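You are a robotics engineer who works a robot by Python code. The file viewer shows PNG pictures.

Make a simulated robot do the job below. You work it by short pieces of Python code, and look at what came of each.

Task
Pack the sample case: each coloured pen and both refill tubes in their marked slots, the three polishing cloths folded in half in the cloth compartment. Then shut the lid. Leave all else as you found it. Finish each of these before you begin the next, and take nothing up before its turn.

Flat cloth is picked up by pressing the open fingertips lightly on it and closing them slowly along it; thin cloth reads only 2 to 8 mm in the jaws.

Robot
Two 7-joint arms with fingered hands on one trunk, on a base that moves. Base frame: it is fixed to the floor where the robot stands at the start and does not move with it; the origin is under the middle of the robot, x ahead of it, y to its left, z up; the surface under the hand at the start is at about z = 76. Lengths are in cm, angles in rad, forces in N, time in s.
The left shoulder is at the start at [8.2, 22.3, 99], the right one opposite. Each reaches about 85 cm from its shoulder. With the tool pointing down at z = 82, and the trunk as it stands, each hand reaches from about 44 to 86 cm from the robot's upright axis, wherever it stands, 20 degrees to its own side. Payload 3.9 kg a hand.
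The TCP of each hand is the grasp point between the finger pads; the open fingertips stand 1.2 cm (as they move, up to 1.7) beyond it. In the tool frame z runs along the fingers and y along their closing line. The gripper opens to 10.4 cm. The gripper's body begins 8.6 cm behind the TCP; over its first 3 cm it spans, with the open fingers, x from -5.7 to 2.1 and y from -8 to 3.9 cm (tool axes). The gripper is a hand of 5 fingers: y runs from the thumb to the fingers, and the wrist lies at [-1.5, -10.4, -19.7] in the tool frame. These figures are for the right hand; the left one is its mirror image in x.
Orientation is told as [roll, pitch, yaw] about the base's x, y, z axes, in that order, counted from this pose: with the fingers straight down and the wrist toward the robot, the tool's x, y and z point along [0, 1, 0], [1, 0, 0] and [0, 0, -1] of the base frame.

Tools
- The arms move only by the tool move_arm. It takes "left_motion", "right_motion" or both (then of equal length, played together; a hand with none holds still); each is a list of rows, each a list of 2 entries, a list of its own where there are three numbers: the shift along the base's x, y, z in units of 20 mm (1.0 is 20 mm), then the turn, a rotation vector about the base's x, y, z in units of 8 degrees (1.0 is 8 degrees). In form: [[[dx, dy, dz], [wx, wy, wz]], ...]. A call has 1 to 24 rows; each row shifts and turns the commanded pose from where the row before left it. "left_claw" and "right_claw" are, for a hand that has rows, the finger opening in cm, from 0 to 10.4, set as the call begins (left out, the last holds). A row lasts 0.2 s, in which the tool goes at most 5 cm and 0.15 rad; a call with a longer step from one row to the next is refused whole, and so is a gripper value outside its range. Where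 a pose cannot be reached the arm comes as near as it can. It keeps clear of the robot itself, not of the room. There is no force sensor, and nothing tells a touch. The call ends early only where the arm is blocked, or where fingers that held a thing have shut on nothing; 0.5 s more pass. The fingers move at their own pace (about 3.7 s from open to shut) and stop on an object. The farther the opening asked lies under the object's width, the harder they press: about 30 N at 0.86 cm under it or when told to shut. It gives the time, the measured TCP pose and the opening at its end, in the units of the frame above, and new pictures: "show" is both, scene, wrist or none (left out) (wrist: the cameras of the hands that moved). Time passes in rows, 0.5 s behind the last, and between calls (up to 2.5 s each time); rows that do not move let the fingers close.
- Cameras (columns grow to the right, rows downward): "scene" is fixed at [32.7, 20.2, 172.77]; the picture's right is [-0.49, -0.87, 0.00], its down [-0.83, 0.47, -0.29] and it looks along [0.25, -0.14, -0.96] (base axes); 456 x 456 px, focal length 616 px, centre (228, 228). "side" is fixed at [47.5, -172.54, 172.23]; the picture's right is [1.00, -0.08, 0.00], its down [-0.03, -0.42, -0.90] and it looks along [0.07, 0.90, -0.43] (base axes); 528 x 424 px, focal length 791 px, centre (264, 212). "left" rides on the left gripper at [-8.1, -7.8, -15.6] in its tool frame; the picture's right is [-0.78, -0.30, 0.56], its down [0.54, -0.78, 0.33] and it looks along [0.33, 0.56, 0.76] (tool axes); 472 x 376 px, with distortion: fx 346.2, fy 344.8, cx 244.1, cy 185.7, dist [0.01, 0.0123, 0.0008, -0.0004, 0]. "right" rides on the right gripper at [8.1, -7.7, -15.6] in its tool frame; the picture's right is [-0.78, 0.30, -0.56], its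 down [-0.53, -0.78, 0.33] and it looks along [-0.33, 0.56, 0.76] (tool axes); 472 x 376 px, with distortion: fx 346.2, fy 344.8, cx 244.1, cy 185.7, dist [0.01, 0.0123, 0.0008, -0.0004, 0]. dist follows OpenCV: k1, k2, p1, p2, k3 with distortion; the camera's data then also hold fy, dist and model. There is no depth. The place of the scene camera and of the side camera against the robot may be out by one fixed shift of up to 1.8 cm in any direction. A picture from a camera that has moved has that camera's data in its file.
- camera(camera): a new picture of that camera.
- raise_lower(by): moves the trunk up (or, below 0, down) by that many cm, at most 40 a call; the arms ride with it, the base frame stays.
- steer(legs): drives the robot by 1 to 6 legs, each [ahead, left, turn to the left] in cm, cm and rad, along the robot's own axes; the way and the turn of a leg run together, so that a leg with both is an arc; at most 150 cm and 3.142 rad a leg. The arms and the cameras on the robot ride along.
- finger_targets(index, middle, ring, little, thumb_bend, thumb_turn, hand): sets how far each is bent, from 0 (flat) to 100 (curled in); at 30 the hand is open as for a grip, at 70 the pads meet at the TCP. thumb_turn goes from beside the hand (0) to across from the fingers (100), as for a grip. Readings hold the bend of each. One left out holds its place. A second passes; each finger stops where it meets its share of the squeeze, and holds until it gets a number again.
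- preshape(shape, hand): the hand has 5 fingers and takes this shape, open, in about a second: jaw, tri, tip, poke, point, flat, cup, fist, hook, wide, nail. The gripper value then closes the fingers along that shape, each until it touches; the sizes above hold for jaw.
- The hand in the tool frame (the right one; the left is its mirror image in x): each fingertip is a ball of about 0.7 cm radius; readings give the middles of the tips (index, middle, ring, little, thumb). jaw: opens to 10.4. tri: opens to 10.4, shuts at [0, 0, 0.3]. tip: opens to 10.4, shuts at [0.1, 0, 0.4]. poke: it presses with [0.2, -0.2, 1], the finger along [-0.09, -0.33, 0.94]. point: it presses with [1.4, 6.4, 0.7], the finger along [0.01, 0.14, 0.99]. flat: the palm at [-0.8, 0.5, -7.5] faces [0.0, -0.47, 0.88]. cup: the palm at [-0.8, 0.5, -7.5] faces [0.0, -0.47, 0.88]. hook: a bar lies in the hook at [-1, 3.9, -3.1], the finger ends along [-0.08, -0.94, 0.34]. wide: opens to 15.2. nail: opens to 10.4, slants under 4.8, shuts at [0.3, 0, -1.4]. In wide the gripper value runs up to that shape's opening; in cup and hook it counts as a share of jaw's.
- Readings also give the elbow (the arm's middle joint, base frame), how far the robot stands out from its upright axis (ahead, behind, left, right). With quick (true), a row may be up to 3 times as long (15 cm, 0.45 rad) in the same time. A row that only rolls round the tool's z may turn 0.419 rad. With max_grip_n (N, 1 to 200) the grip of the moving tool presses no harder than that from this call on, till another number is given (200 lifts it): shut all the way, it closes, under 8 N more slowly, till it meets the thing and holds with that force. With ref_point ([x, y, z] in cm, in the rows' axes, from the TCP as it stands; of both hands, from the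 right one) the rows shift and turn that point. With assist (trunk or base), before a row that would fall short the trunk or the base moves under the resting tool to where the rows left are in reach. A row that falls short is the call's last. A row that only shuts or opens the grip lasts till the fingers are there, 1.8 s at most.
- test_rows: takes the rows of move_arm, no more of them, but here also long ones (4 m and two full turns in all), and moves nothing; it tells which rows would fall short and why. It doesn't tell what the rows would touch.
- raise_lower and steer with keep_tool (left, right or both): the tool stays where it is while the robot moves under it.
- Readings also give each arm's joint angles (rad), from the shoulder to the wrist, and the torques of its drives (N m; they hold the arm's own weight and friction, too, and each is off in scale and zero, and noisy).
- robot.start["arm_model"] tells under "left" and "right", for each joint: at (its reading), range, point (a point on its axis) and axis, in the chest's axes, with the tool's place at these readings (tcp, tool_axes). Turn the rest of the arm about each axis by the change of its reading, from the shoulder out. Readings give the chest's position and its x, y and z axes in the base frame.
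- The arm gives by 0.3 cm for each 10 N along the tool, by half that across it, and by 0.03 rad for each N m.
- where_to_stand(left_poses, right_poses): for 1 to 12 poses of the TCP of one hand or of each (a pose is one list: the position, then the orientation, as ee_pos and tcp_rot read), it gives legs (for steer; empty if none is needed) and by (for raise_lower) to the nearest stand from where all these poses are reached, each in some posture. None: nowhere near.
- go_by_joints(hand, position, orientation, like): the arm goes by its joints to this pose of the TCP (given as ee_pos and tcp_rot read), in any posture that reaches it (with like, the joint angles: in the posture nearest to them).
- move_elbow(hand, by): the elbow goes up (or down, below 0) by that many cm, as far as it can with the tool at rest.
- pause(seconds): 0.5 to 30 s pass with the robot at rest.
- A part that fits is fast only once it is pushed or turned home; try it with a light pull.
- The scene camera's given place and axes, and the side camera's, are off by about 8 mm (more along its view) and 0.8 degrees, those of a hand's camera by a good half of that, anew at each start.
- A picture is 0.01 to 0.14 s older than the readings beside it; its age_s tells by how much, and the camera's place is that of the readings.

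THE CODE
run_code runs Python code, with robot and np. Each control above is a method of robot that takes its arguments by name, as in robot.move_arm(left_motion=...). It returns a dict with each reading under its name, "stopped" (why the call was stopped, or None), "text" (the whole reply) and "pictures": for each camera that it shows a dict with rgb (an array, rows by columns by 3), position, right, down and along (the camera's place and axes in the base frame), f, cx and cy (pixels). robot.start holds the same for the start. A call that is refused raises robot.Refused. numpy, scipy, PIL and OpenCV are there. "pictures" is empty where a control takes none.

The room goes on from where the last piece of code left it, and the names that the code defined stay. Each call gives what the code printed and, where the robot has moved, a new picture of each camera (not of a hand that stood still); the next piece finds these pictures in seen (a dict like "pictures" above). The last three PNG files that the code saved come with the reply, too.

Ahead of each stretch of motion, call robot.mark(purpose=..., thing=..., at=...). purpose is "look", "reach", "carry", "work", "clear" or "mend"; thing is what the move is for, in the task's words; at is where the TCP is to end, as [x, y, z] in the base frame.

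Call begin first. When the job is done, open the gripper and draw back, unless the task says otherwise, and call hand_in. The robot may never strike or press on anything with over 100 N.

Request:
begin()

```text
The code runs in /workdir/runs/start0.
clock: 0.0
left_ee_pos: [57.69, 19.67, 90.64]
left_tcp_rot: [0.0, 0.004, 0.0]
left_grip_width: 10.36
left_shape: jaw
left_bend: [30.0, 30.0, 30.0, 30.0, 30.0, 97.0]
left_fingertips: [[-0.64, 5.81, 0.33], [1.12, 5.86, 0.35], [2.87, 6.02, 0.07], [4.34, 5.73, -1.9], [0.02, -5.88, 0.2]]
left_joint angles: [1.672, 0.766, -0.984, 1.876, 1.04, -1.7, 0.906]
left_joint torques: [14.82, 0.74, 6.11, 0.04, -0.61, 0.5, 0.07]
left_elbow: [32.8, 43.8, 96.3]
right_ee_pos: [49.74, -18.46, 95.12]
right_tcp_rot: [-0.002, 0.003, -0.002]
right_grip_width: 10.36
right_shape: jaw
right_bend: [30.0, 30.0, 30.0, 30.0, 30.0, 97.0]
right_fingertips: [[0.6, 5.78, 0.25], [-1.1, 5.81, 0.41], [-2.83, 5.95, -0.02], [-4.32, 5.7, -1.87], [0.02, -5.93, 0.21]]
right_joint angles: [2.014, 0.887, -1.222, 2.1, -1.822, 1.702, -1.995]
right_joint torques: [14.13, -0.8, 7.06, -1.48, -0.7, -0.26, 0.04]
right_elbow: [29.8, -46.5, 103.8]
trunk travel left (down, up): [-12.3, 26.8]
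robot x, y, heading: [0.12, -0.38, -0.003]
stands out: [65.0, 44.0, 52.0, 54.0]
chest position: [4.58, -0.0, 99.94]
chest axes: [[0.967, 0.0, -0.2548], [0.0, 1.0, 0.0], [0.2548, 0.0, 0.967]]
at 0 s; pictures: scene, right, left, side
```

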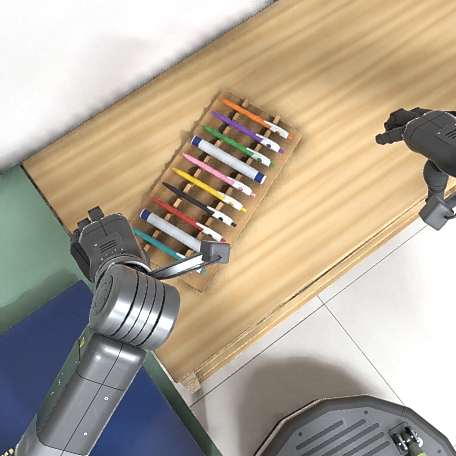

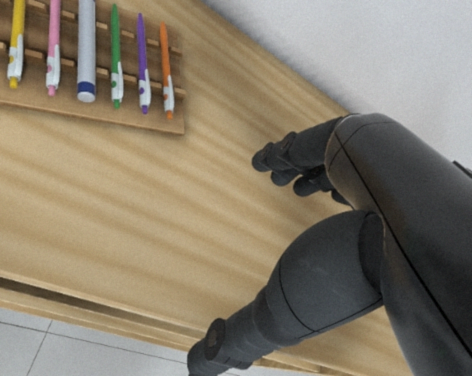

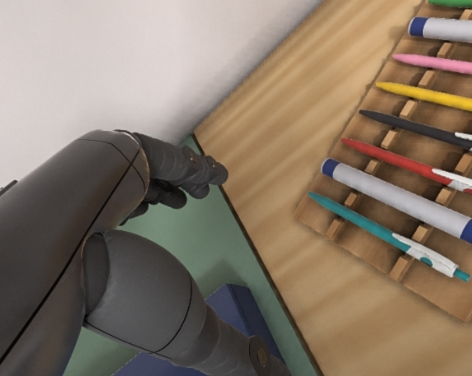

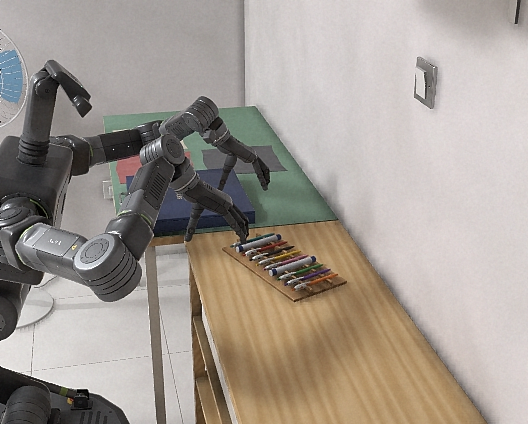

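```python
from PIL import Image
import cv2
print(robot.start.keys())
P=robot.start['pictures']
for k,v in P.items():
    print(k,{a:(b if a!='rgb' else b.shape) for a,b in v.items()})
def up(p,name,s=3,box=None):
    im=Image.fromarray(p['rgb'] if isinstance(p,dict) else p)
    if box: im=im.crop(box)
    im=im.resize((int(im.width*s),int(im.height*s)),Image.LANCZOS); im.save(name)
up(P['scene'],'a.png',2.5)
up(P['side'],'b.png',4,(80,80,370,320))
print(robot.start['arm_model'])
print(robot.start['text'])
```

```text
dict_keys(['stopped', 'text', 'clock', 'left_ee_pos', 'left_tcp_rot', 'left_grip_width', 'left_shape', 'left_bend', 'left_fingertips', 'left_joint angles', 'left_joint torques', 'left_elbow', 'right_ee_pos', 'right_tcp_rot', 'right_grip_width', 'right_shape', 'right_bend', 'right_fingertips', 'right_joint angles', 'right_joint torques', 'right_elbow', 'trunk travel left (down, up)', 'robot x, y, heading', 'stands out', 'chest position', 'chest axes', 'pictures', 'arm_model'])
scene {'position': array([ 32.7 ,  20.2 , 172.77]), 'right': array([-0.4926, -0.8703,  0.    ]), 'down': array([-0.8329,  0.4714, -0.2898]), 'along': array([ 0.2522, -0.1427, -0.9571]), 'f': 616.3, 'cx': 228.0, 'cy': 228.0, 'age_s': 0.066, 'rgb': (456, 456, 3)}
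right {'position': array([ 42.23, -10.3 , 110.77]), 'right': array([ 0.2953, -0.7769,  0.556 ]), 'down': array([-0.7797, -0.5323, -0.3295]), 'along': array([ 0.552 , -0.3362, -0.763 ]), 'f': 346.2, 'cx': 244.1, 'cy': 185.7, 'fy': 344.8, 'dist': array([ 0.01  ,  0.0123,  0.0008, -0.0004,  0.    ]), 'model': 'radial', 'age_s': 0.046, 'rgb': (376, 472, 3)}
left {'position': array([ 49.97,  11.57, 106.18]), 'right': array([-0.2986, -0.7746, -0.5575]), 'down': array([-0.7765,  0.5368, -0.3299]), 'along': array([ 0.5548,  0.3345, -0.7618]), 'f': 346.2, 'cx': 244.1, 'cy': 185.7, 'fy': 344.8, 'dist': array([ 0.01  ,  0.0123,  0.0008, -0.0004,  0.    ]), 'model': 'radial', 'age_s': 0.047, 'rgb': (376, 472, 3)}
side {'position': array([  47.5 , -172.54,  172.23]), 'right': array([ 0.997, -0.077,  0.   ]), 'down': array([-0.0328, -0.4243, -0.9049]), 'along': array([ 0.0697,  0.9022, -0.4256]), 'f': 791.2, 'cx': 264.0, 'cy': 212.0, 'age_s': 0.071, 'rgb': (424, 528, 3)}
{'left': {'at': [1.67203, 0.76637, -0.98489, 1.8764, 1.04057, -1.69943, 0.90635], 'range': [[-1.15192, 2.96706], [-0.40143, 2.56563], [-2.56563, 2.56563], [0.03491, 2.51327], [-2.86234, 2.86234], [-2.00713, 2.00713], [-3.00197, 3.00197]], 'point': [[3.72, 15.36, 0.01], [3.72, 22.31, 0.01], [10.76, 29.12, 0.75], [28.23, 43.83, 3.68], [32.6, 37.23, 9.6], [38.31, 21.17, 21.1], [42.63, 21.17, 17.7]], 'axis': [[0.0, -1.0, 0.0], [-0.1037, 0.0, 0.9946], [-0.7166, -0.6935, -0.0747], [0.4678, -0.3984, -0.7889], [-0.2778, 0.7811, -0.5592], [-0.4872, -0.6162, -0.6188], [-0.7855, -0.0004, 0.6189]], 'slides': [False, False, False, False, False, False, False], 'tcp': [53.44, 19.68, 4.69], 'tool_axes': [[0.0, 1.0, 0.0006], [0.967, -0.0001, 0.2549], [0.2549, 0.0006, -0.967]]}, 'right': {'at': [2.01463, 0.8868, -1.22121, 2.10015, -1.82265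, 1.70239, -1.99474], 'range': [[-1.15192, 2.96706], [-0.40143, 2.56563], [-2.56563, 2.56563], [0.03491, 2.51327], [-2.86234, 2.86234], [-2.00713, 2.00713], [-3.00197, 3.00197]], 'point': [[3.72, -15.35, 0.01], [3.72, -22.3, 0.01], [9.32, -29.92, 2.7], [23.41, -46.5, 10.2], [26.37, -38.5, 15.17], [29.49, -19.91, 23.4], [33.8, -19.92, 19.99]], 'axis': [[0.0, -1.0, 0.0], [0.4318, 0.0, -0.902], [0.57, -0.775, 0.2729], [-0.6451, -0.2165, 0.7328], [0.1514, 0.9038, 0.4003], [-0.5645, 0.4115, -0.7155], [0.7845, -0.002, -0.6201]], 'slides': [False, False, False, False, False, False, False], 'tcp': [44.59, -18.46, 6.97], 'tool_axes': [[0.0017, 1.0, -0.0011], [0.9674, -0.0014, 0.2534], [0.2534, -0.0015, -0.9674]]}}
clock: 0.0
left_ee_pos: [57.69, 19.67, 90.64]
left_tcp_rot: [0.0, 0.004, 0.0]
left_grip_width: 10.36
left_shape: jaw
left_bend: [30.0, 30.0, 30.0, 30.0, 30.0, 97.0]
left_fingertips: [[-0.64, 5.81, 0.33], [1.12, 5.86, 0.35], [2.87, 6.02, 0.07], [4.34, 5.73, -1.9], [0.02, -5.88, 0.2]]
left_joint angles: [1.672, 0.766, -0.984, 1.876, 1.04, -1.7, 0.906]
left_joint torques: [14.82, 0.74, 6.11, 0.04, -0.61, 0.5, 0.07]
left_elbow: [32.8, 43.8, 96.3]
right_ee_pos: [49.74, -18.46, 95.12]
right_tcp_rot: [-0.002, 0.003, -0.002]
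right_grip_width: 10.36
right_shape: jaw
right_bend: [30.0, 30.0, 30.0, 30.0, 30.0, 97.0]
right_fingertips: [[0.6, 5.78, 0.25], [-1.1, 5.81, 0.41], [-2.83, 5.95, -0.02], [-4.32, 5.7, -1.87], [0.02, -5.93, 0.21]]
right_joint angles: [2.014, 0.887, -1.222, 2.1, -1.822, 1.702, -1.995]
right_joint torques: [14.13, -0.8, 7.06, -1.48, -0.7, -0.26, 0.04]
right_elbow: [29.8, -46.5, 103.8]
trunk travel left (down, up): [-12.3, 26.8]
robot x, y, heading: [0.12, -0.38, -0.003]
stands out: [65.0, 44.0, 52.0, 54.0]
chest position: [4.58, -0.0, 99.94]
chest axes: [[0.967, 0.0, -0.2548], [0.0, 1.0, 0.0], [0.2548, 0.0, 0.967]]
at 0 s; pictures: a.png, b.png
```

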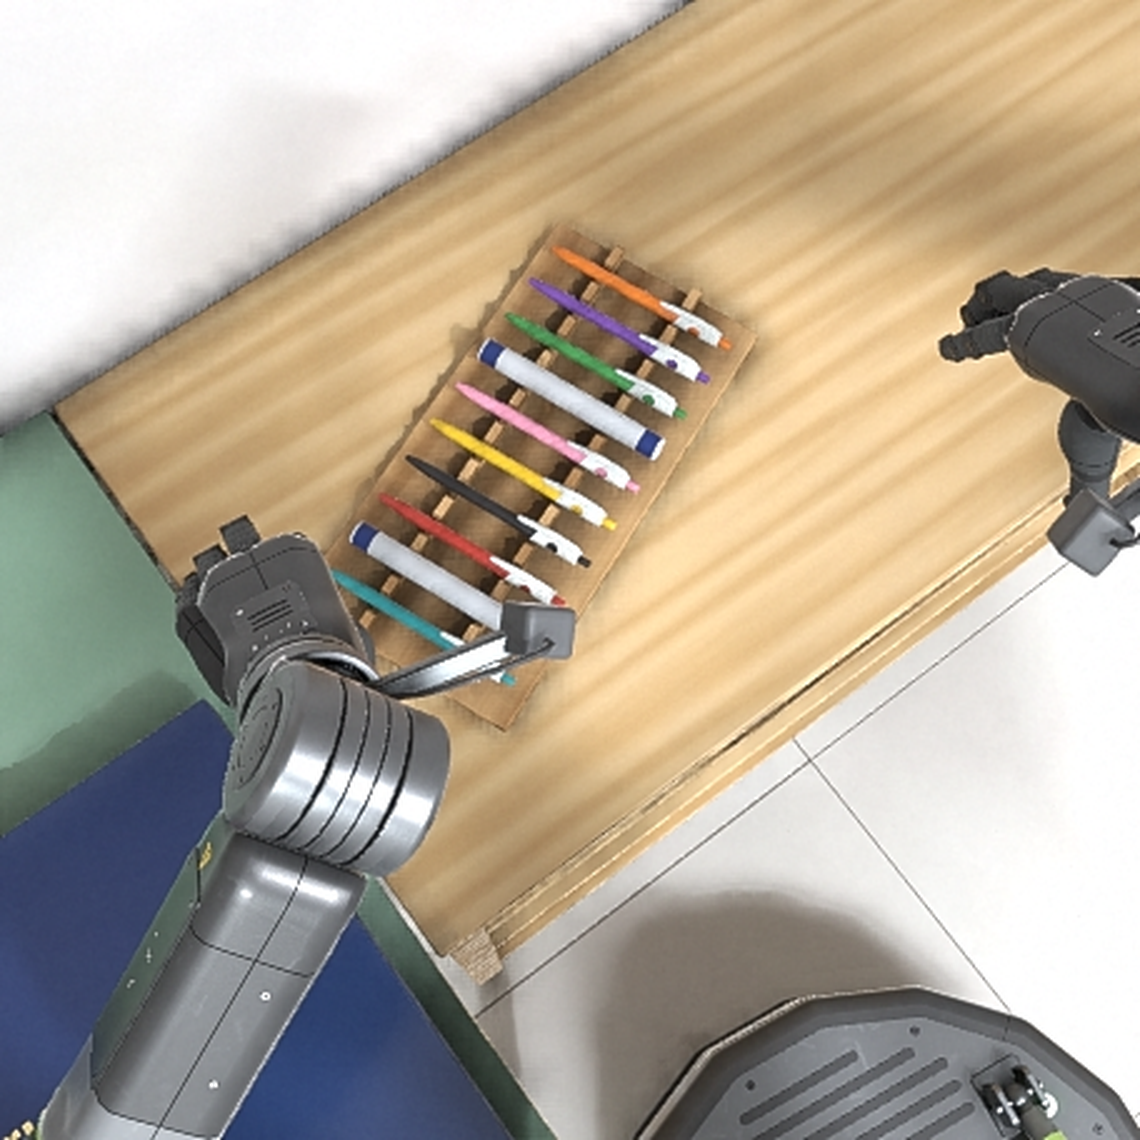

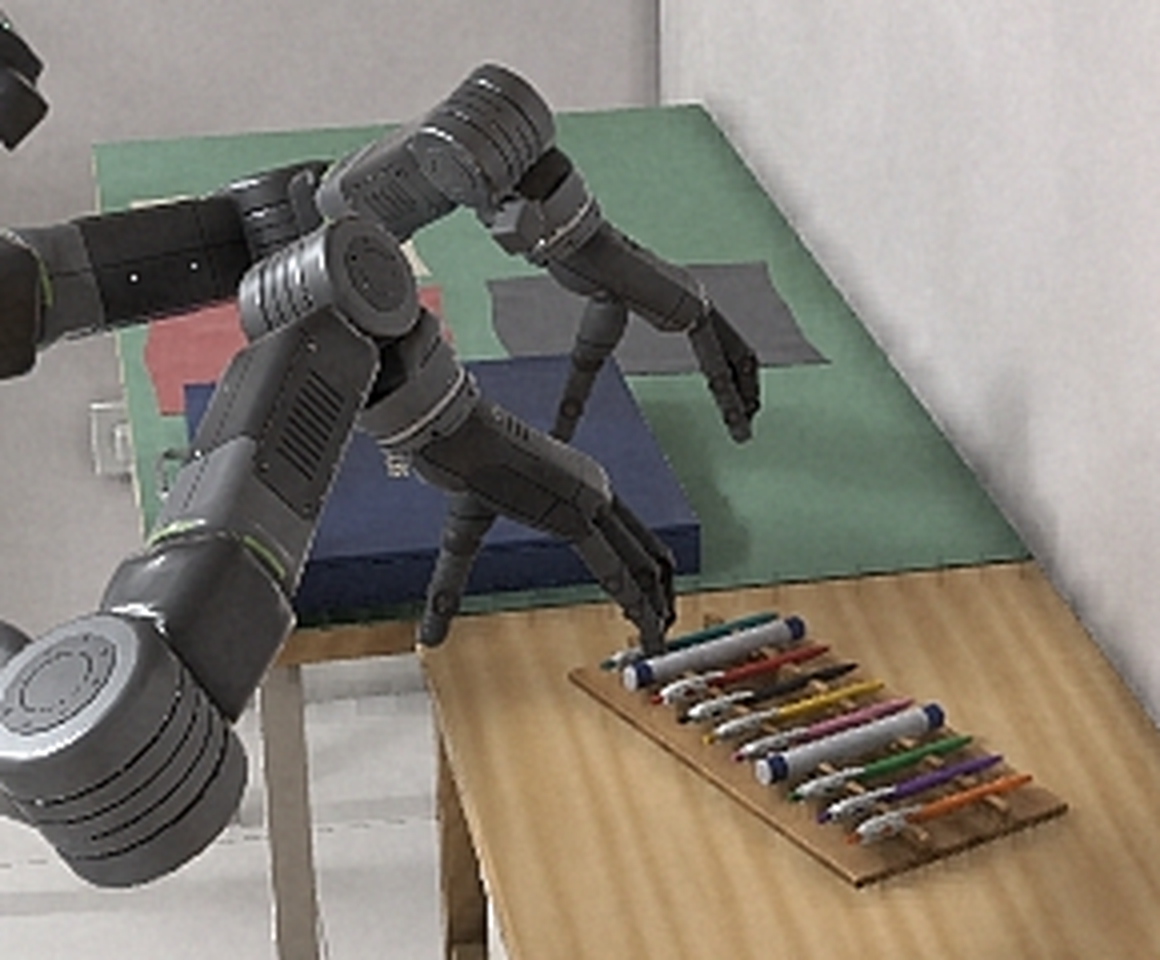

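```python
from scipy.spatial.transform import Rotation as Rot
def ray(p,u,v):
    if 'dist' in p:
        K=np.array([[p['f'],0,p['cx']],[0,p['fy'],p['cy']],[0,0,1]])
        x,y=cv2.undistortPoints(np.array([[[u,v]]],float),K,np.array(p['dist']))[0,0]
    else:
        x=(u-p['cx'])/p['f']; y=(v-p['cy'])/p['f']
    d=np.array(p['along'])+x*np.array(p['right'])+y*np.array(p['down'])
    return np.array(p['position'],float),d/np.linalg.norm(d)
def onz(p,u,v,z):
    o,d=ray(p,u,v); return o+d*(z-o[2])/d[2]
def proj(p,X):
    X=np.atleast_2d(np.array(X,float))-p['position']
    c=np.stack([X@p['right'],X@p['down'],X@p['along']],1)
    if 'dist' in p:
        K=np.array([[p['f'],0,p['cx']],[0,p['fy'],p['cy']],[0,0,1]])
        return cv2.projectPoints(c,np.zeros(3),np.zeros(3),K,np.array(p['dist']))[0][:,0]
    return np.stack([p['cx']+p['f']*c[:,0]/c[:,2],p['cy']+p['f']*c[:,1]/c[:,2]],1)
def tri(*obs):
    A=np.zeros((3,3));b=np.zeros(3);rs=[]
    for p,u,v in obs:
        o,d=ray(p,u,v); M=np.eye(3)-np.outer(d,d); A+=M;b+=M@o; rs.append((o,M))
    X=np.linalg.solve(A,b)
    return X,[round(float(np.linalg.norm(M@(X-o))),2) for o,M in rs]
np.set_printoptions(precision=2,suppress=True,linewidth=150)
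S=P['scene'];D=P['side']
def sd(u,v): return (80+u/4,80+v/4)
print('rack corner near-right',tri((S,757/2.5,330/2.5),(D,*sd(858,882))))
print('rack corner far-right',tri((S,557/2.5,226/2.5),(D,*sd(1067,805))))
print('rack corner near-left',tri((S,503/2.5,728/2.5),(D,*sd(570,675))))
print('table corner',tri((S,52/2.5,408/2.5),(D,*sd(1033,558))))
print('case corner',tri((S,205/2.5,699/2.5),(D,*sd(699,523))))
for n,(u,v) in dict(case_far_back=(613,355),case_far_front=(186,385),).items():
    for z in (80,81,82): print(n,onz(D,*sd(u,v),z))
for n,(u,v) in dict(g1=(488,282),g2=(767,263),g3=(830,361),r1=(148,322),r2=(440,287),r3=(160,413),c1=(132,203),c2=(430,275),t1=(93,145),t2=(702,103),t3=(145,540)).items():
    print(n,onz(D,*sd(u,v),76))
up(P['side'],'a.png',8,(90,130,230,260))
up(P['scene'],'b.png',5,(0,260,230,456))
up(P['side'],'c.png',2.2)
```

```text
rack corner near-right (array([ 67.13, -14.45,  74.54]), [0.26, 0.26])
rack corner far-right (array([81.02, -6.29, 74.47]), [0.36, 0.36])
rack corner near-left (array([51.22, 14.5 , 73.65]), [0.38, 0.38])
table corner (array([85.57, 30.8 , 73.68]), [1.03, 1.03])
case corner (array([61.13, 30.14, 77.32]), [0.64, 0.64])
case_far_back [55.53 55.1  80.  ]
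case_far_back [55.44 52.64 81.  ]
case_far_back [55.36 50.17 82.  ]
case_far_front [23.03 51.56 80.  ]
case_far_front [23.29 49.13 81.  ]
case_far_front [23.56 46.7  82.  ]
g1 [45.91 82.41 76.  ]
g2 [70.11 85.2  76.  ]
g3 [73.23 62.35 76.  ]
r1 [17.74 75.22 76.  ]
r2 [41.82 81.52 76.  ]
r3 [20.41 55.74 76.  ]
c1 [ 13.6  105.29  76.  ]
c2 [40.94 84.49 76.  ]
t1 [  8.26 122.52  76.  ]
t2 [ 67.56 131.27  76.  ]
t3 [21.35 32.68 76.  ]
at 0 s; pictures: a.png, b.png, c.png
```

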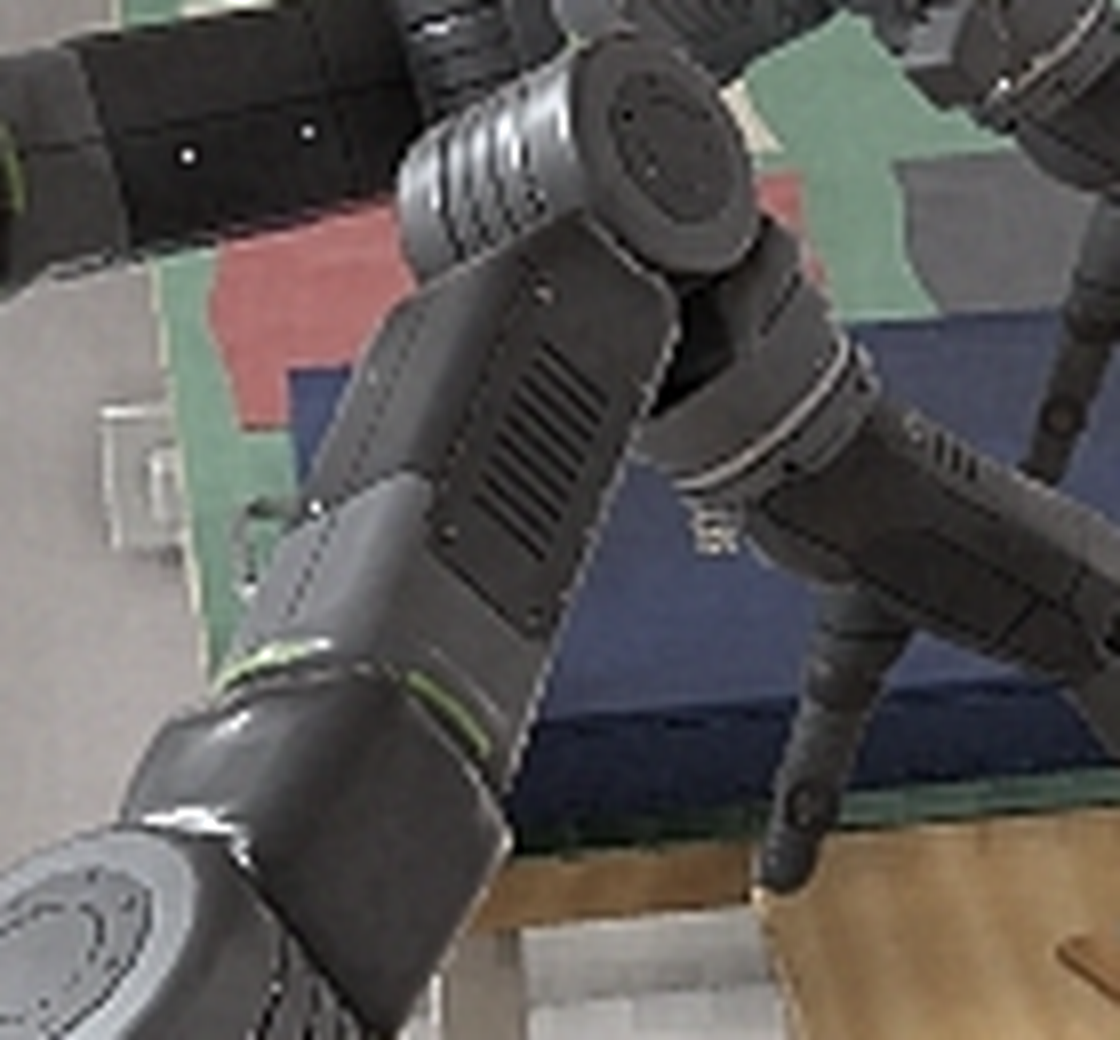

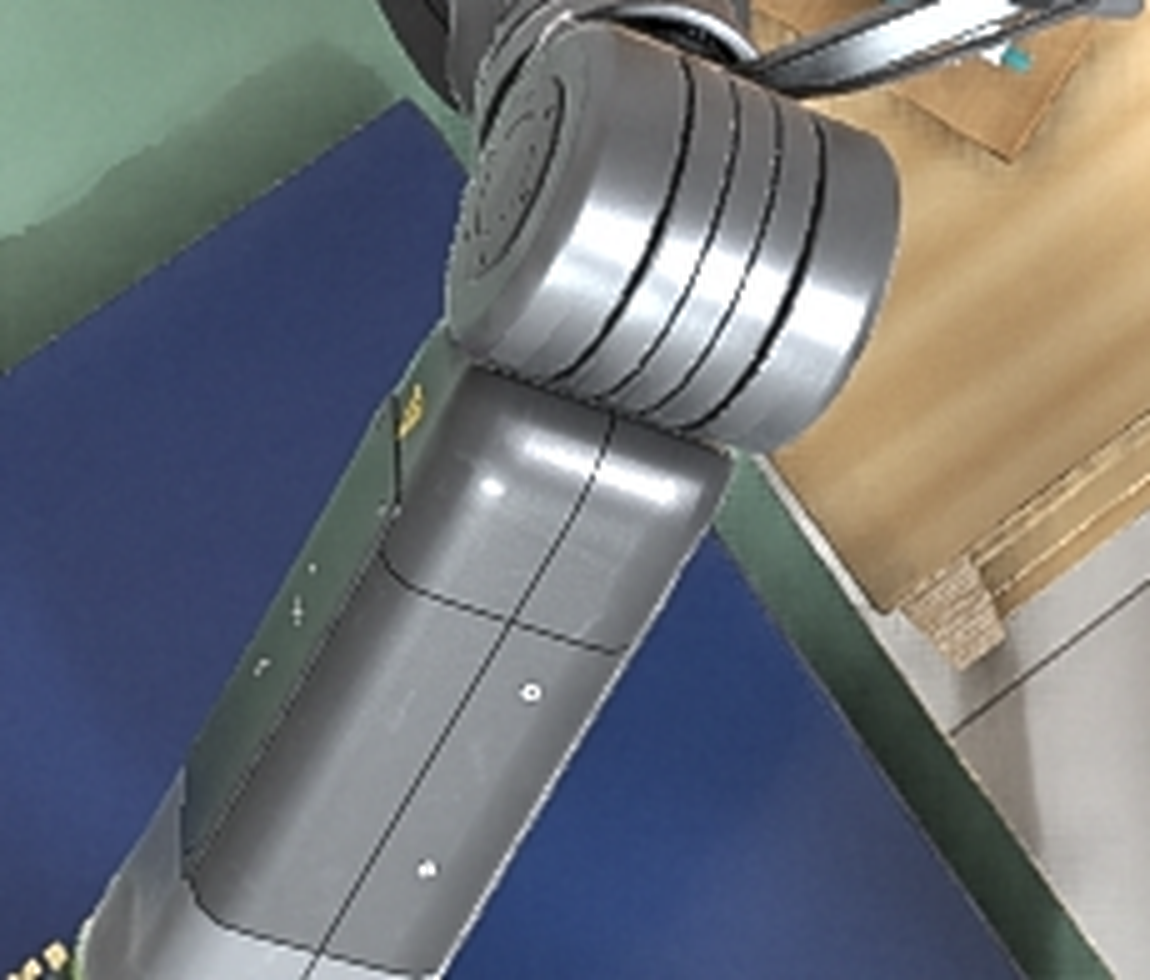

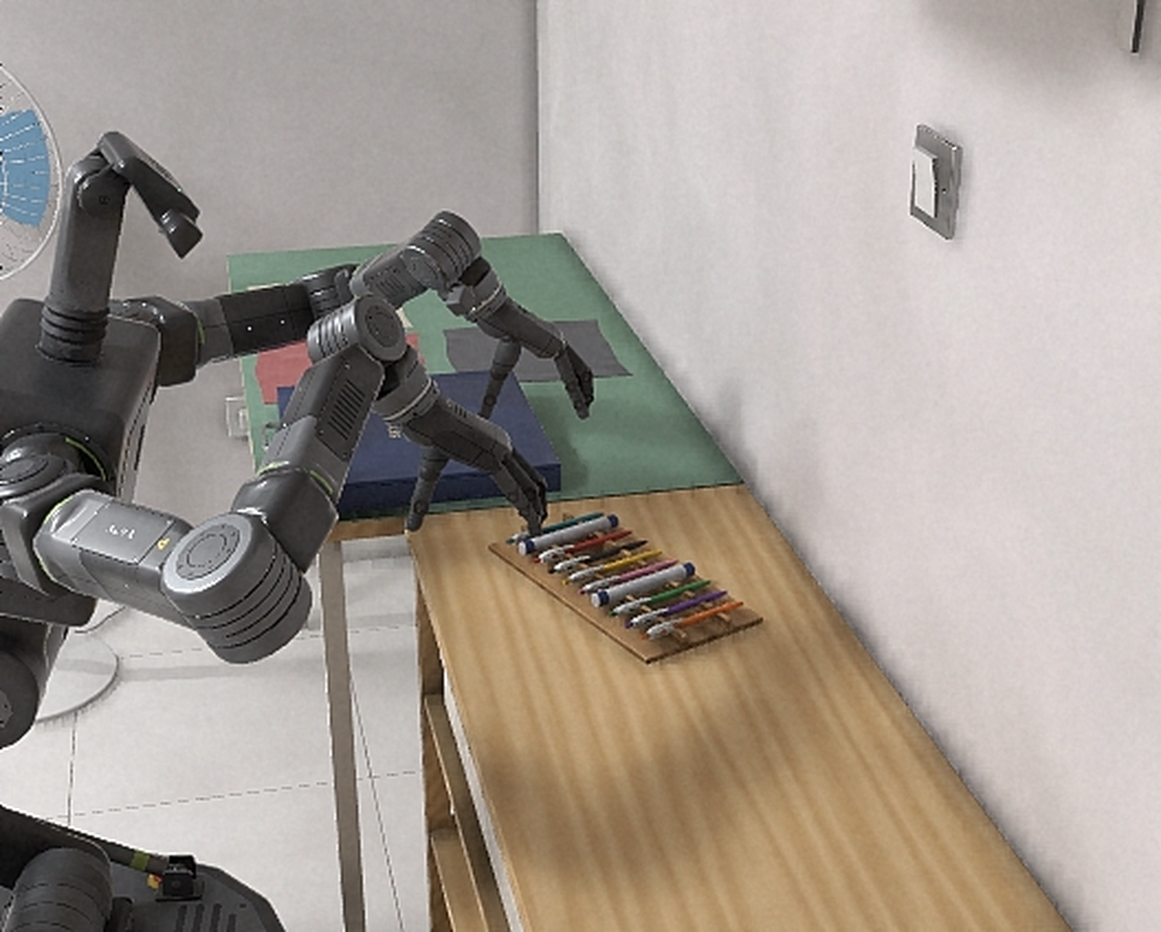

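```python
up(P['left'],'a.png',2.5)
up(P['right'],'b.png',4,(0,0,260,200))
up(P['scene'],'c.png',5,(110,70,330,310))
print('fan base',onz(D,25,305,0),onz(D,54,305,0),onz(D,20,327,0))
for u,v in [(380,395),(320,400),(275,422),(253,456),(455,440)]:
    print([onz(S,u,v,z) for z in (15,25)])
print('leg',onz(D,160,424,10), onz(D,160,424,20))
```

```text
fan base [-28.69 110.94   0.  ] [-16.86 110.03   0.  ] [-27.48  94.64   0.  ]
[array([ 18.23, -14.78,  15.  ]), array([ 19.15, -12.56,  25.  ])]
[array([24.52, -1.24, 15.  ]), array([25.04,  0.12, 25.  ])]
[array([25.54, 11.07, 15.  ]), array([26.  , 11.65, 25.  ])]
[array([21.45, 19.66, 15.  ]), array([22.16, 19.7 , 25.  ])]
[array([  0.49, -24.75,  15.  ]), array([  2.53, -21.9 ,  25.  ])]
leg [30.47 21.4  10.  ] [31.52  9.44 20.  ]
at 0 s; pictures: a.png, b.png, c.png
```

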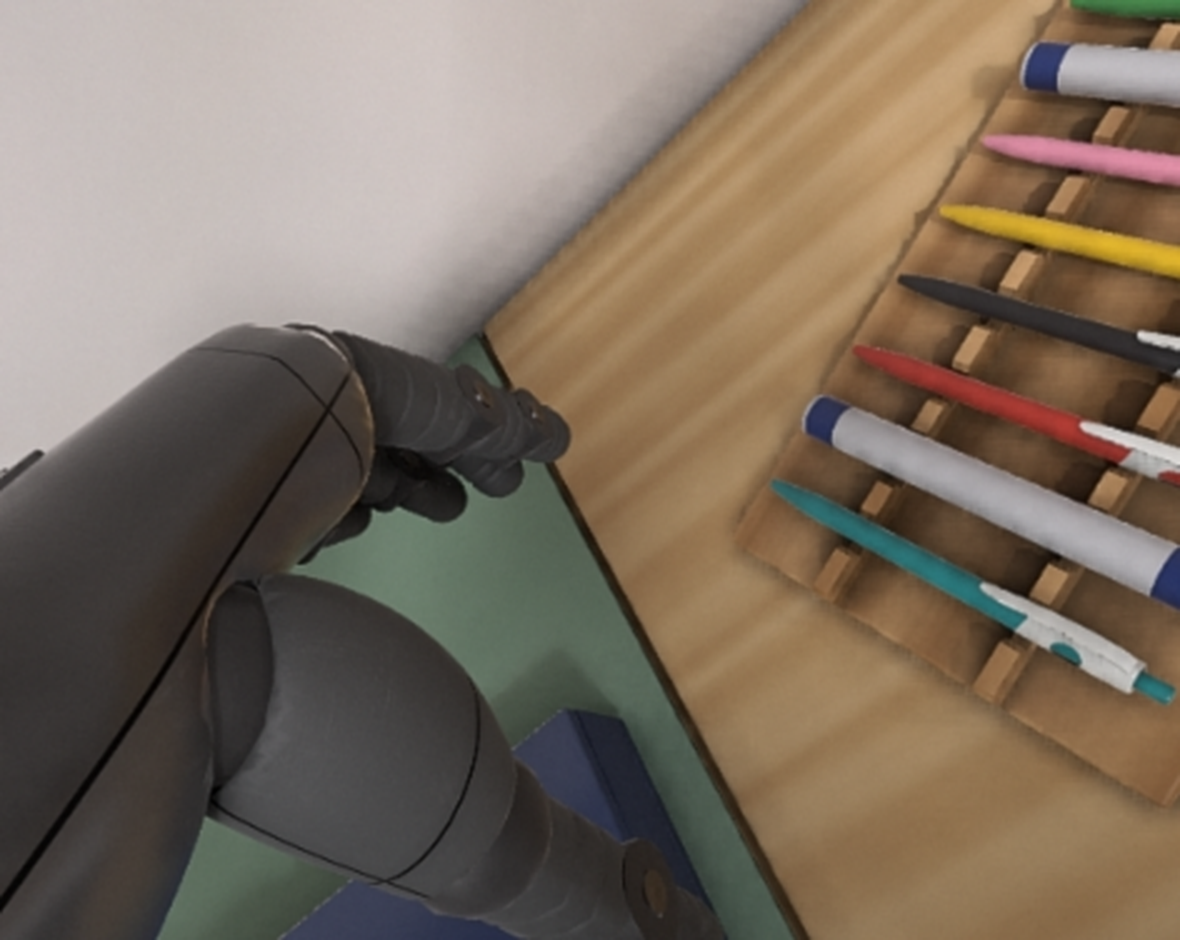

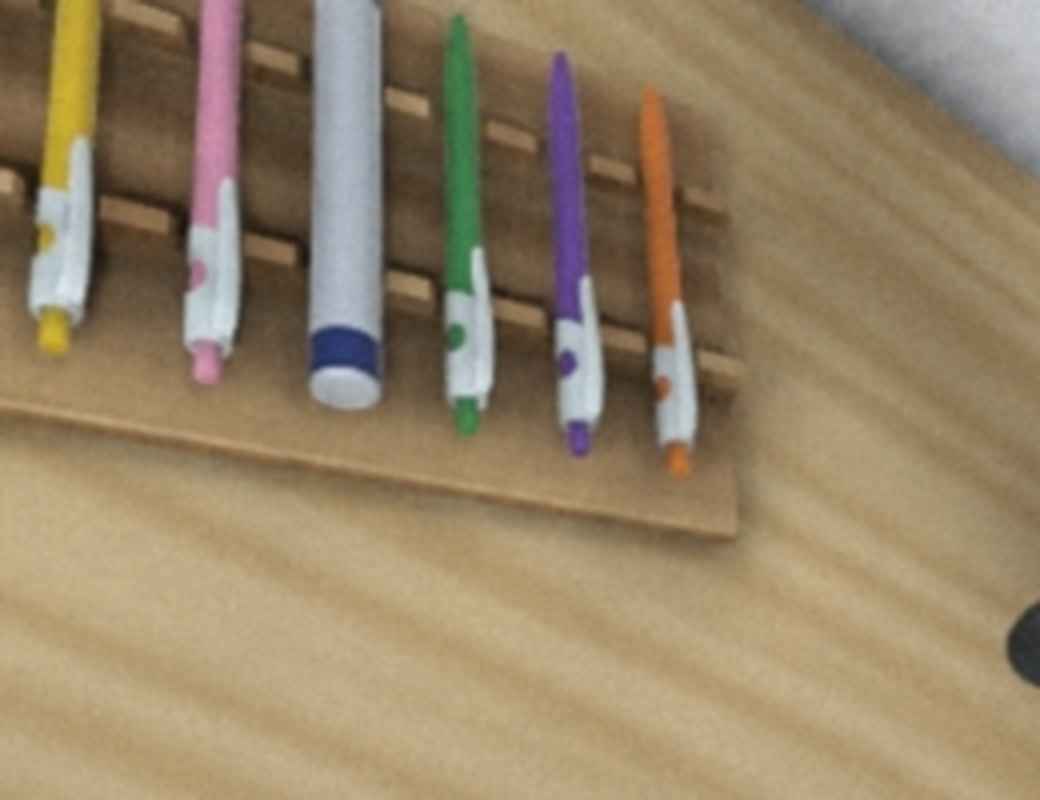

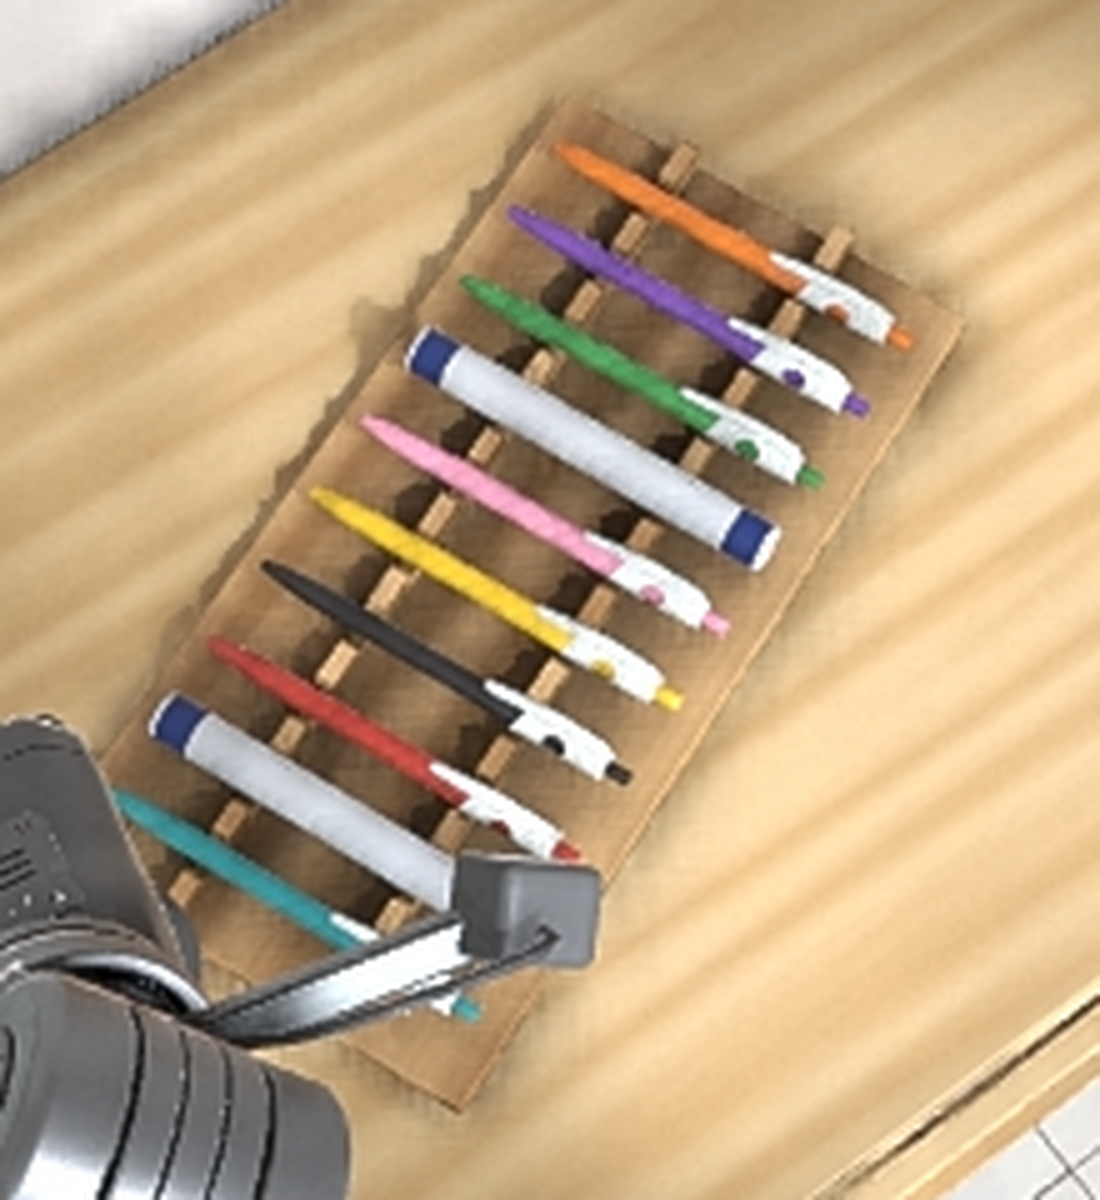

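```python
L0=P['left'];R0=P['right']
def sc(u,v): return (110+u/5-0.5,70+v/5-0.5)
def l0(u,v): return (u/2.5-0.5,v/2.5-0.5)
def r0(u,v): return (u/4-0.5,v/4-0.5)
print('teal btn',tri((S,*sc(480,1014)),(L0,*l0(1172,694))))
print('red tip',tri((S,*sc(208,641)),(L0,*l0(853,350))))
print('black tip',tri((S,*sc(262,565)),(L0,*l0(899,279))))
print('yellow tip',tri((S,*sc(310,491)),(L0,*l0(940,210))))
print('pink tip',tri((S,*sc(360,419)),(L0,*l0(982,141))))
print('corner nl',tri((S,*sc(461,1111)),(L0,*l0(1166,805))))
print('table corner',tri((S,52/2.5-.5,408/2.5-.5),(L0,*l0(484,332))))
print('case corner',tri((S,407/5-.5,260+100/5-.5),(L0,*l0(563,710))))
print('corner nr',tri((S,*sc(965,320)),(R0,*r0(737,535))))
print('orange tip',tri((S,*sc(555,147)),(R0,*r0(650,87))))
print('purple tip',tri((S,*sc(508,210)),(R0,*r0(560,52))))
print('green tip',tri((S,*sc(460,281)),(R0,*r0(458,14))))
print('orange btn',tri((S,*sc(910,343)),(R0,*r0(680,465))))
print('yellow btn',tri((S,*sc(680,703)),(R0,*r0(54,340))))
print('orange tip',tri((D,*sd(1031,776)),(R0,*r0(650,87))))
print('corner nr',tri((D,*sd(858,882)),(R0,*r0(737,535))))
print('corner nl',tri((D,*sd(570,675)),(L0,*l0(1166,805))))
print('case corner',tri((D,*sd(699,523)),(L0,*l0(563,710))))
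print('case corner low',tri((D,*sd(699,571)),(L0,*l0(621,719))))
```

```text
teal btn (array([55.88, 11.19, 63.59]), [0.51, 0.51])
red tip (array([69.18, 13.74, 76.54]), [0.66, 0.66])
black tip (array([70.05, 10.98, 77.76]), [0.68, 0.68])
yellow tip (array([71.11,  8.5 , 78.6 ]), [0.64, 0.64])
pink tip (array([72.24,  6.03, 79.15]), [0.56, 0.56])
corner nl (array([52.25, 13.66, 67.75]), [0.6, 0.6])
table corner (array([87.23, 30.8 , 73.39]), [0.27, 0.27])
case corner (array([62.21, 30.35, 76.98]), [0.21, 0.21])
corner nr (array([ 66.66, -14.21,  77.75]), [1.12, 1.12])
orange tip (array([79.09, -5.1 , 78.06]), [1.02, 1.02])
purple tip (array([77.97, -2.56, 77.81]), [1.04, 1.04])
green tip (array([76.63,  0.11, 77.6 ]), [1.09, 1.09])
orange btn (array([ 66.5 , -11.73,  79.  ]), [1.15, 1.15])
yellow btn (array([60.43,  1.18, 76.4 ]), [1.18, 1.18])
orange tip (array([79.02, -6.25, 77.49]), [1.17, 1.17])
corner nr (array([ 67.55, -15.64,  75.95]), [1.07, 1.07])
corner nl (array([51.19, 12.89, 74.44]), [0.37, 0.37])
case corner (array([61.17, 29.36, 77.92]), [0.81, 0.81])
case corner low (array([61.13, 29.18, 74.17]), [0.77, 0.77])
at 0 s; pictures: none, as the robot has not moved
```

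```python
LOG=[]  # (tag, camera name, picture, readings)
def keep(tag,r):
    global ST
    ST=r
    for k,p in r.get('pictures',{}).items(): LOG.append((tag,k,p,r))
    return r
keep('start',robot.start)
def brief(r,h='left'):
    print('stopped',r['stopped'],'t',r['clock'],h,r[h+'_ee_pos'],r[h+'_tcp_rot'],'w',r[h+'_grip_width'],'elbow',r[h+'_elbow'],'base',r['robot x, y, heading'])
robot.mark(purpose='reach',thing='the lid of the sample case',at=[34,47,90.6])
r=keep('steer1',robot.steer(legs=[[-19,23,0.16]]))
print(r['text'])
```

```text
clock: 2.4
left_ee_pos: [32.99, 49.42, 90.7]
left_tcp_rot: [0.0, 0.002, 0.155]
left_grip_width: 10.36
left_shape: jaw
left_bend: [30.0, 30.0, 30.0, 30.0, 30.0, 97.0]
left_fingertips: [[-0.64, 5.81, 0.33], [1.12, 5.86, 0.35], [2.87, 6.02, 0.07], [4.34, 5.73, -1.9], [0.02, -5.88, 0.2]]
left_joint angles: [1.672, 0.766, -0.984, 1.878, 1.042, -1.7, 0.908]
left_joint torques: [14.47, 0.5, 5.8, -0.37, -0.64, 0.58, 0.02]
left_elbow: [4.8, 69.4, 96.3]
right_ee_pos: [31.06, 10.56, 95.19]
right_tcp_rot: [-0.002, 0.003, 0.153]
right_grip_width: 10.36
right_shape: jaw
right_bend: [30.0, 30.0, 30.0, 30.0, 30.0, 97.0]
right_fingertips: [[0.6, 5.78, 0.25], [-1.1, 5.81, 0.41], [-2.83, 5.95, -0.02], [-4.32, 5.7, -1.87], [0.02, -5.93, 0.21]]
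right_joint angles: [2.016, 0.885, -1.222, 2.1, -1.822, 1.703, -1.995]
right_joint torques: [13.57, -0.14, 6.81, -2.2, -0.81, -0.36, 0.02]
right_elbow: [15.8, -20.3, 103.9]
trunk travel left (down, up): [-12.3, 26.8]
robot x, y, heading: [-21.11, 20.7, 0.157]
stands out: [65.0, 44.0, 52.0, 54.0]
chest position: [-16.4, 21.78, 99.95]
chest axes: [[0.9555, 0.1497, -0.2543], [-0.1549, 0.9879, -0.0004], [0.2511, 0.0397, 0.9671]]
at 2 s; pictures: scene, right, left, side
```

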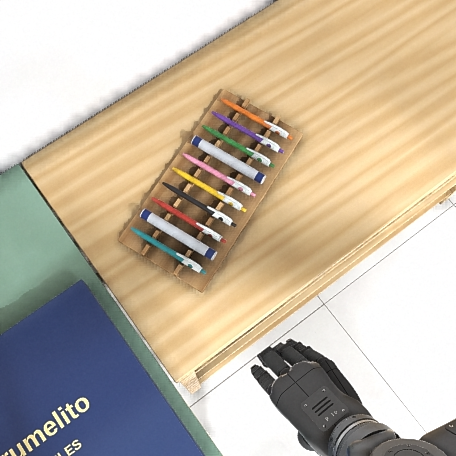

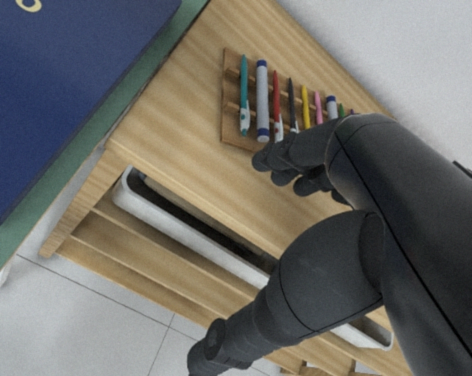

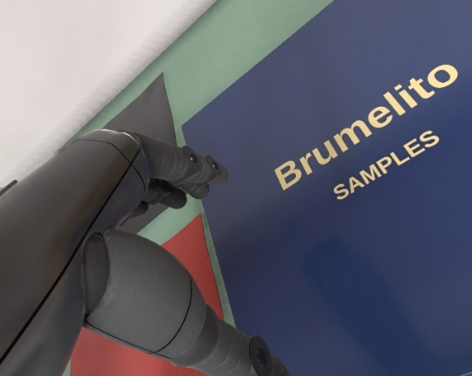

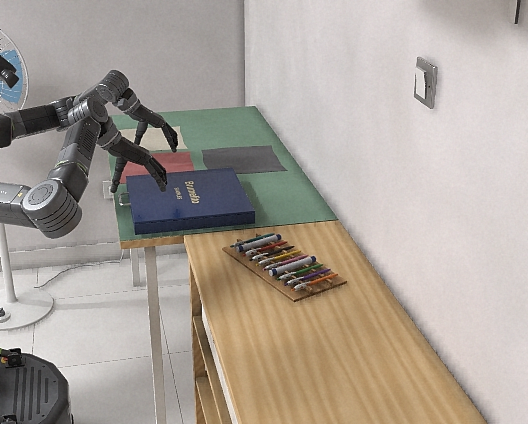

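```python
print(r['pictures'].keys(), seen.keys())
for k,p in seen.items(): LOG.append(('steer1s',k,p,ST))
def avg(cam,n=6):
    ps=[robot.camera(camera=cam) for _ in range(n)]
    ps=[x['pictures'][cam] for x in ps]
    p=dict(ps[-1]); p['rgb']=np.mean([x['rgb'].astype(float) for x in ps],0).round().astype(np.uint8); return p
D1=avg('side');S1=avg('scene');L1=avg('left');R1=avg('right')
up(D1,'a.png',6,(100,120,300,260))
up(D1,'b.png',20,(105,180,160,235))
up(L1,'c.png',2.5)
print(robot.camera(camera='side')['clock'])
```

```text
dict_keys(['scene']) dict_keys(['scene', 'right', 'left', 'side'])
Traceback (most recent call last):
  File "code6", line 12, in <module>
    print(robot.camera(camera='side')['clock'])
          ~~~~~~~~~~~~~~~~~~~~~~~~~~~^^^^^^^^^
KeyError: 'clock'
at 2 s; pictures: a.png, b.png, c.png
```

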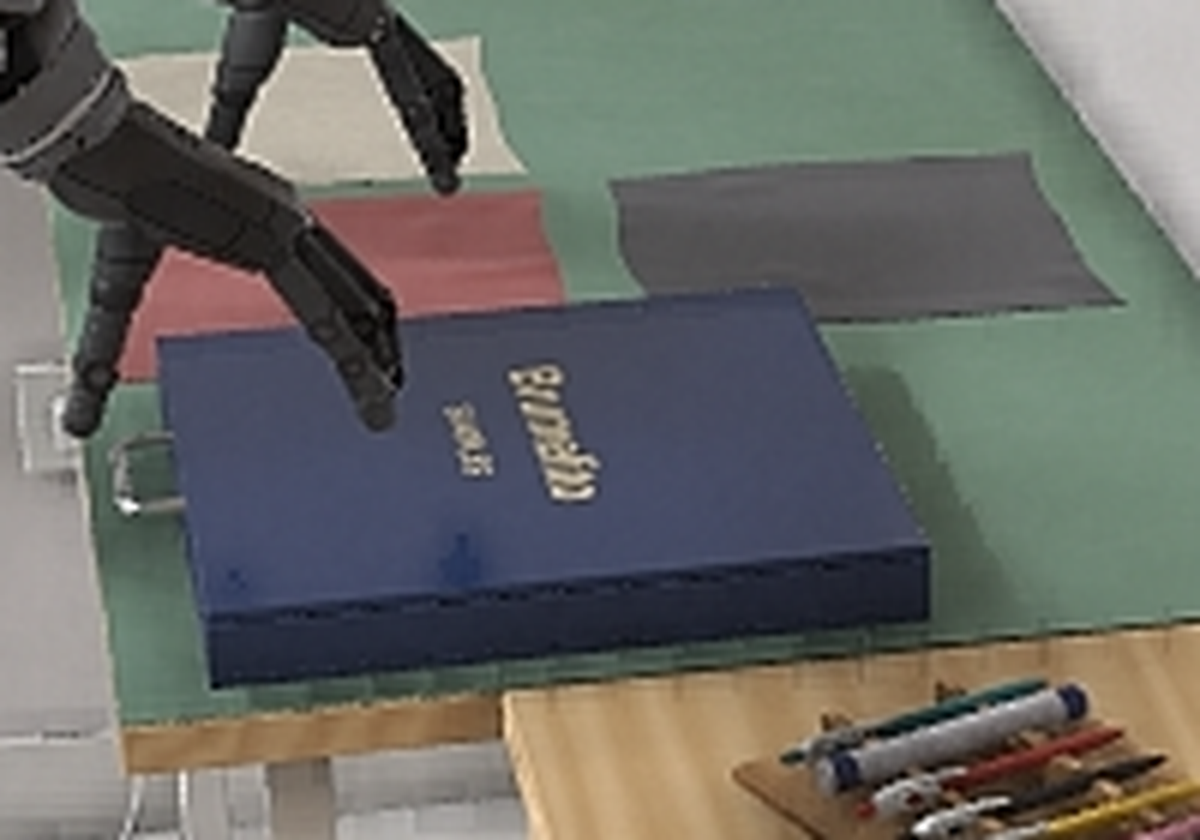

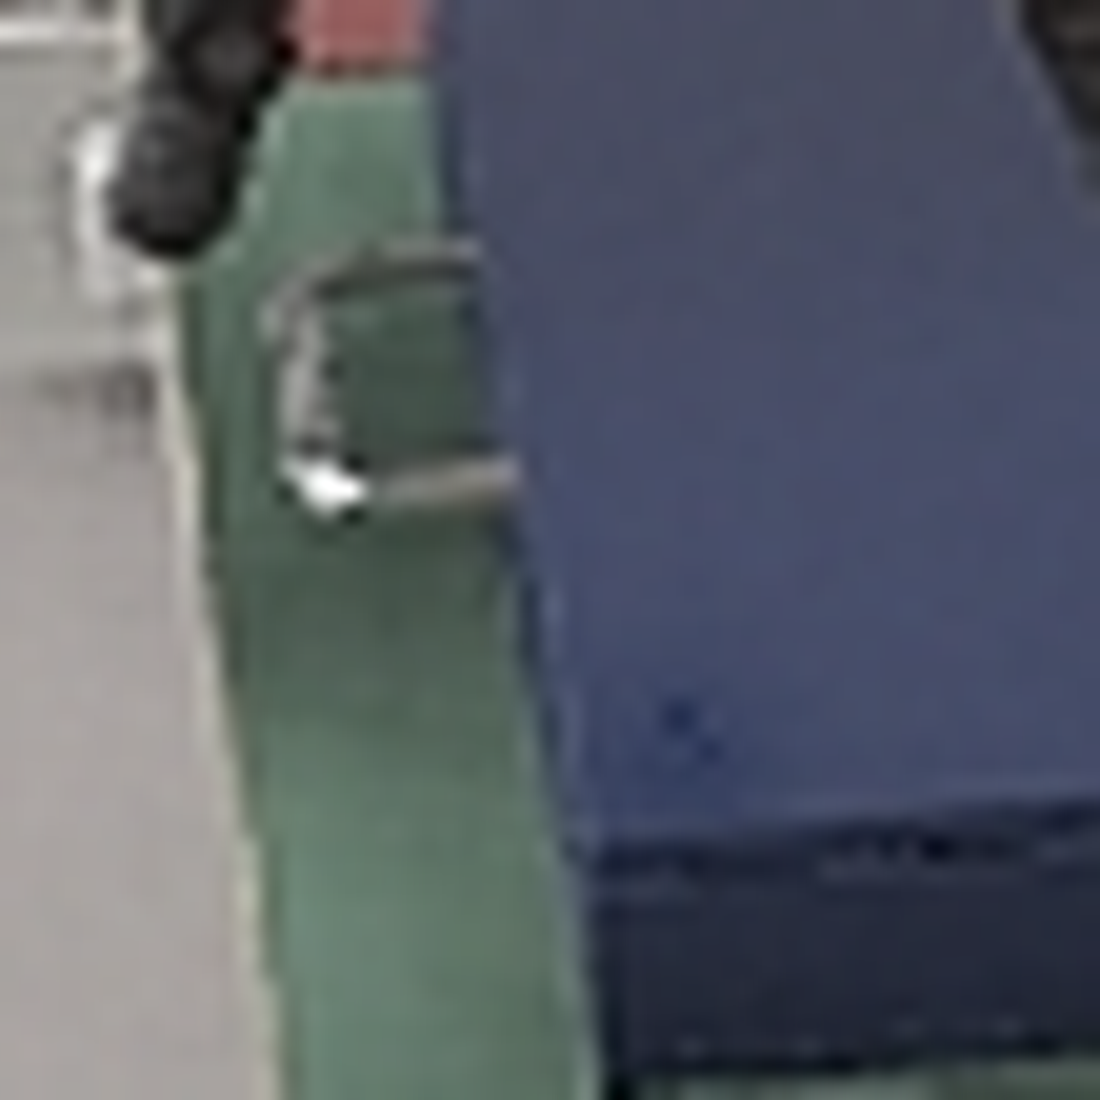

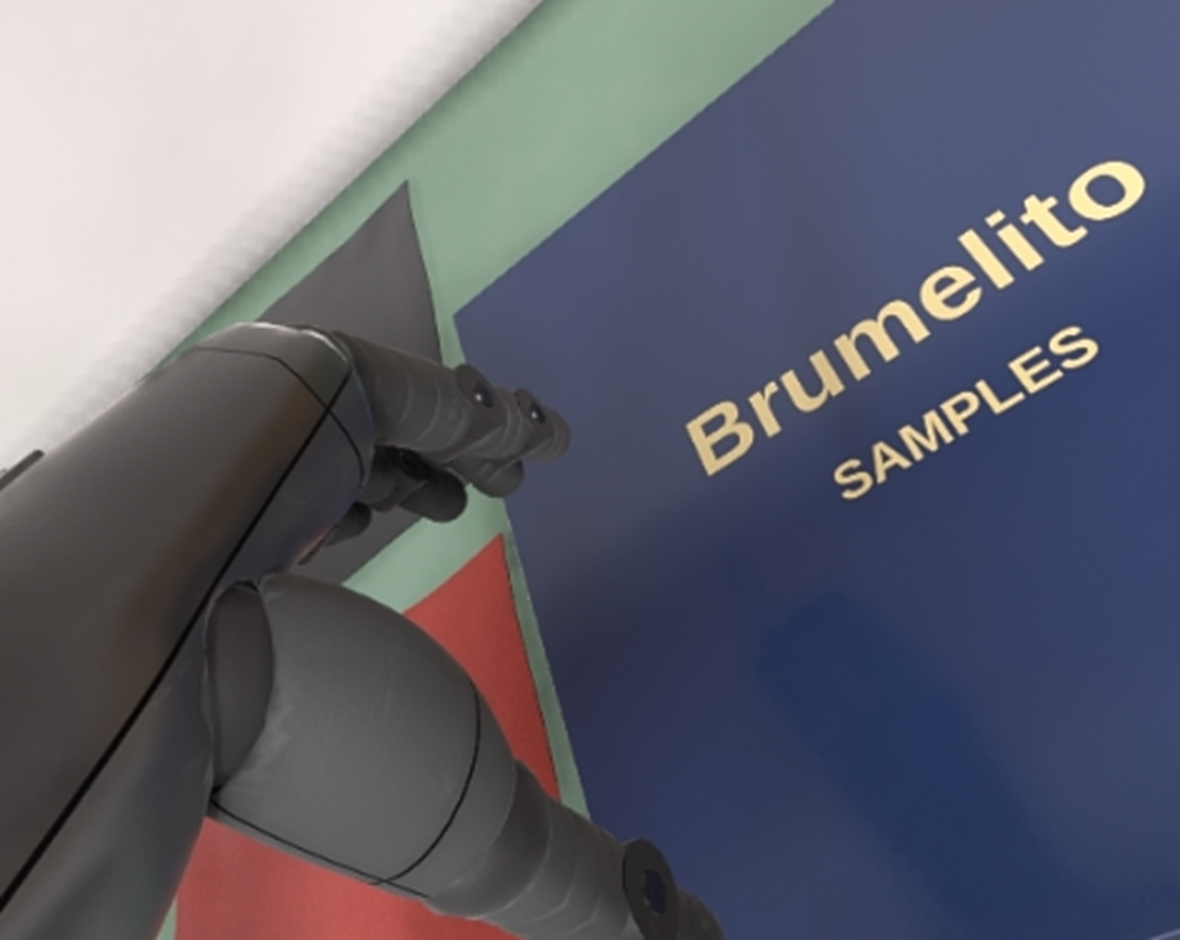

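```python
up(R1,'a.png',2.5)
up(S1,'b.png',4,(0,150,260,456))
up(S1,'c.png',5,(110,70,330,310))
```

```text
at 2 s; pictures: a.png, b.png, c.png
```

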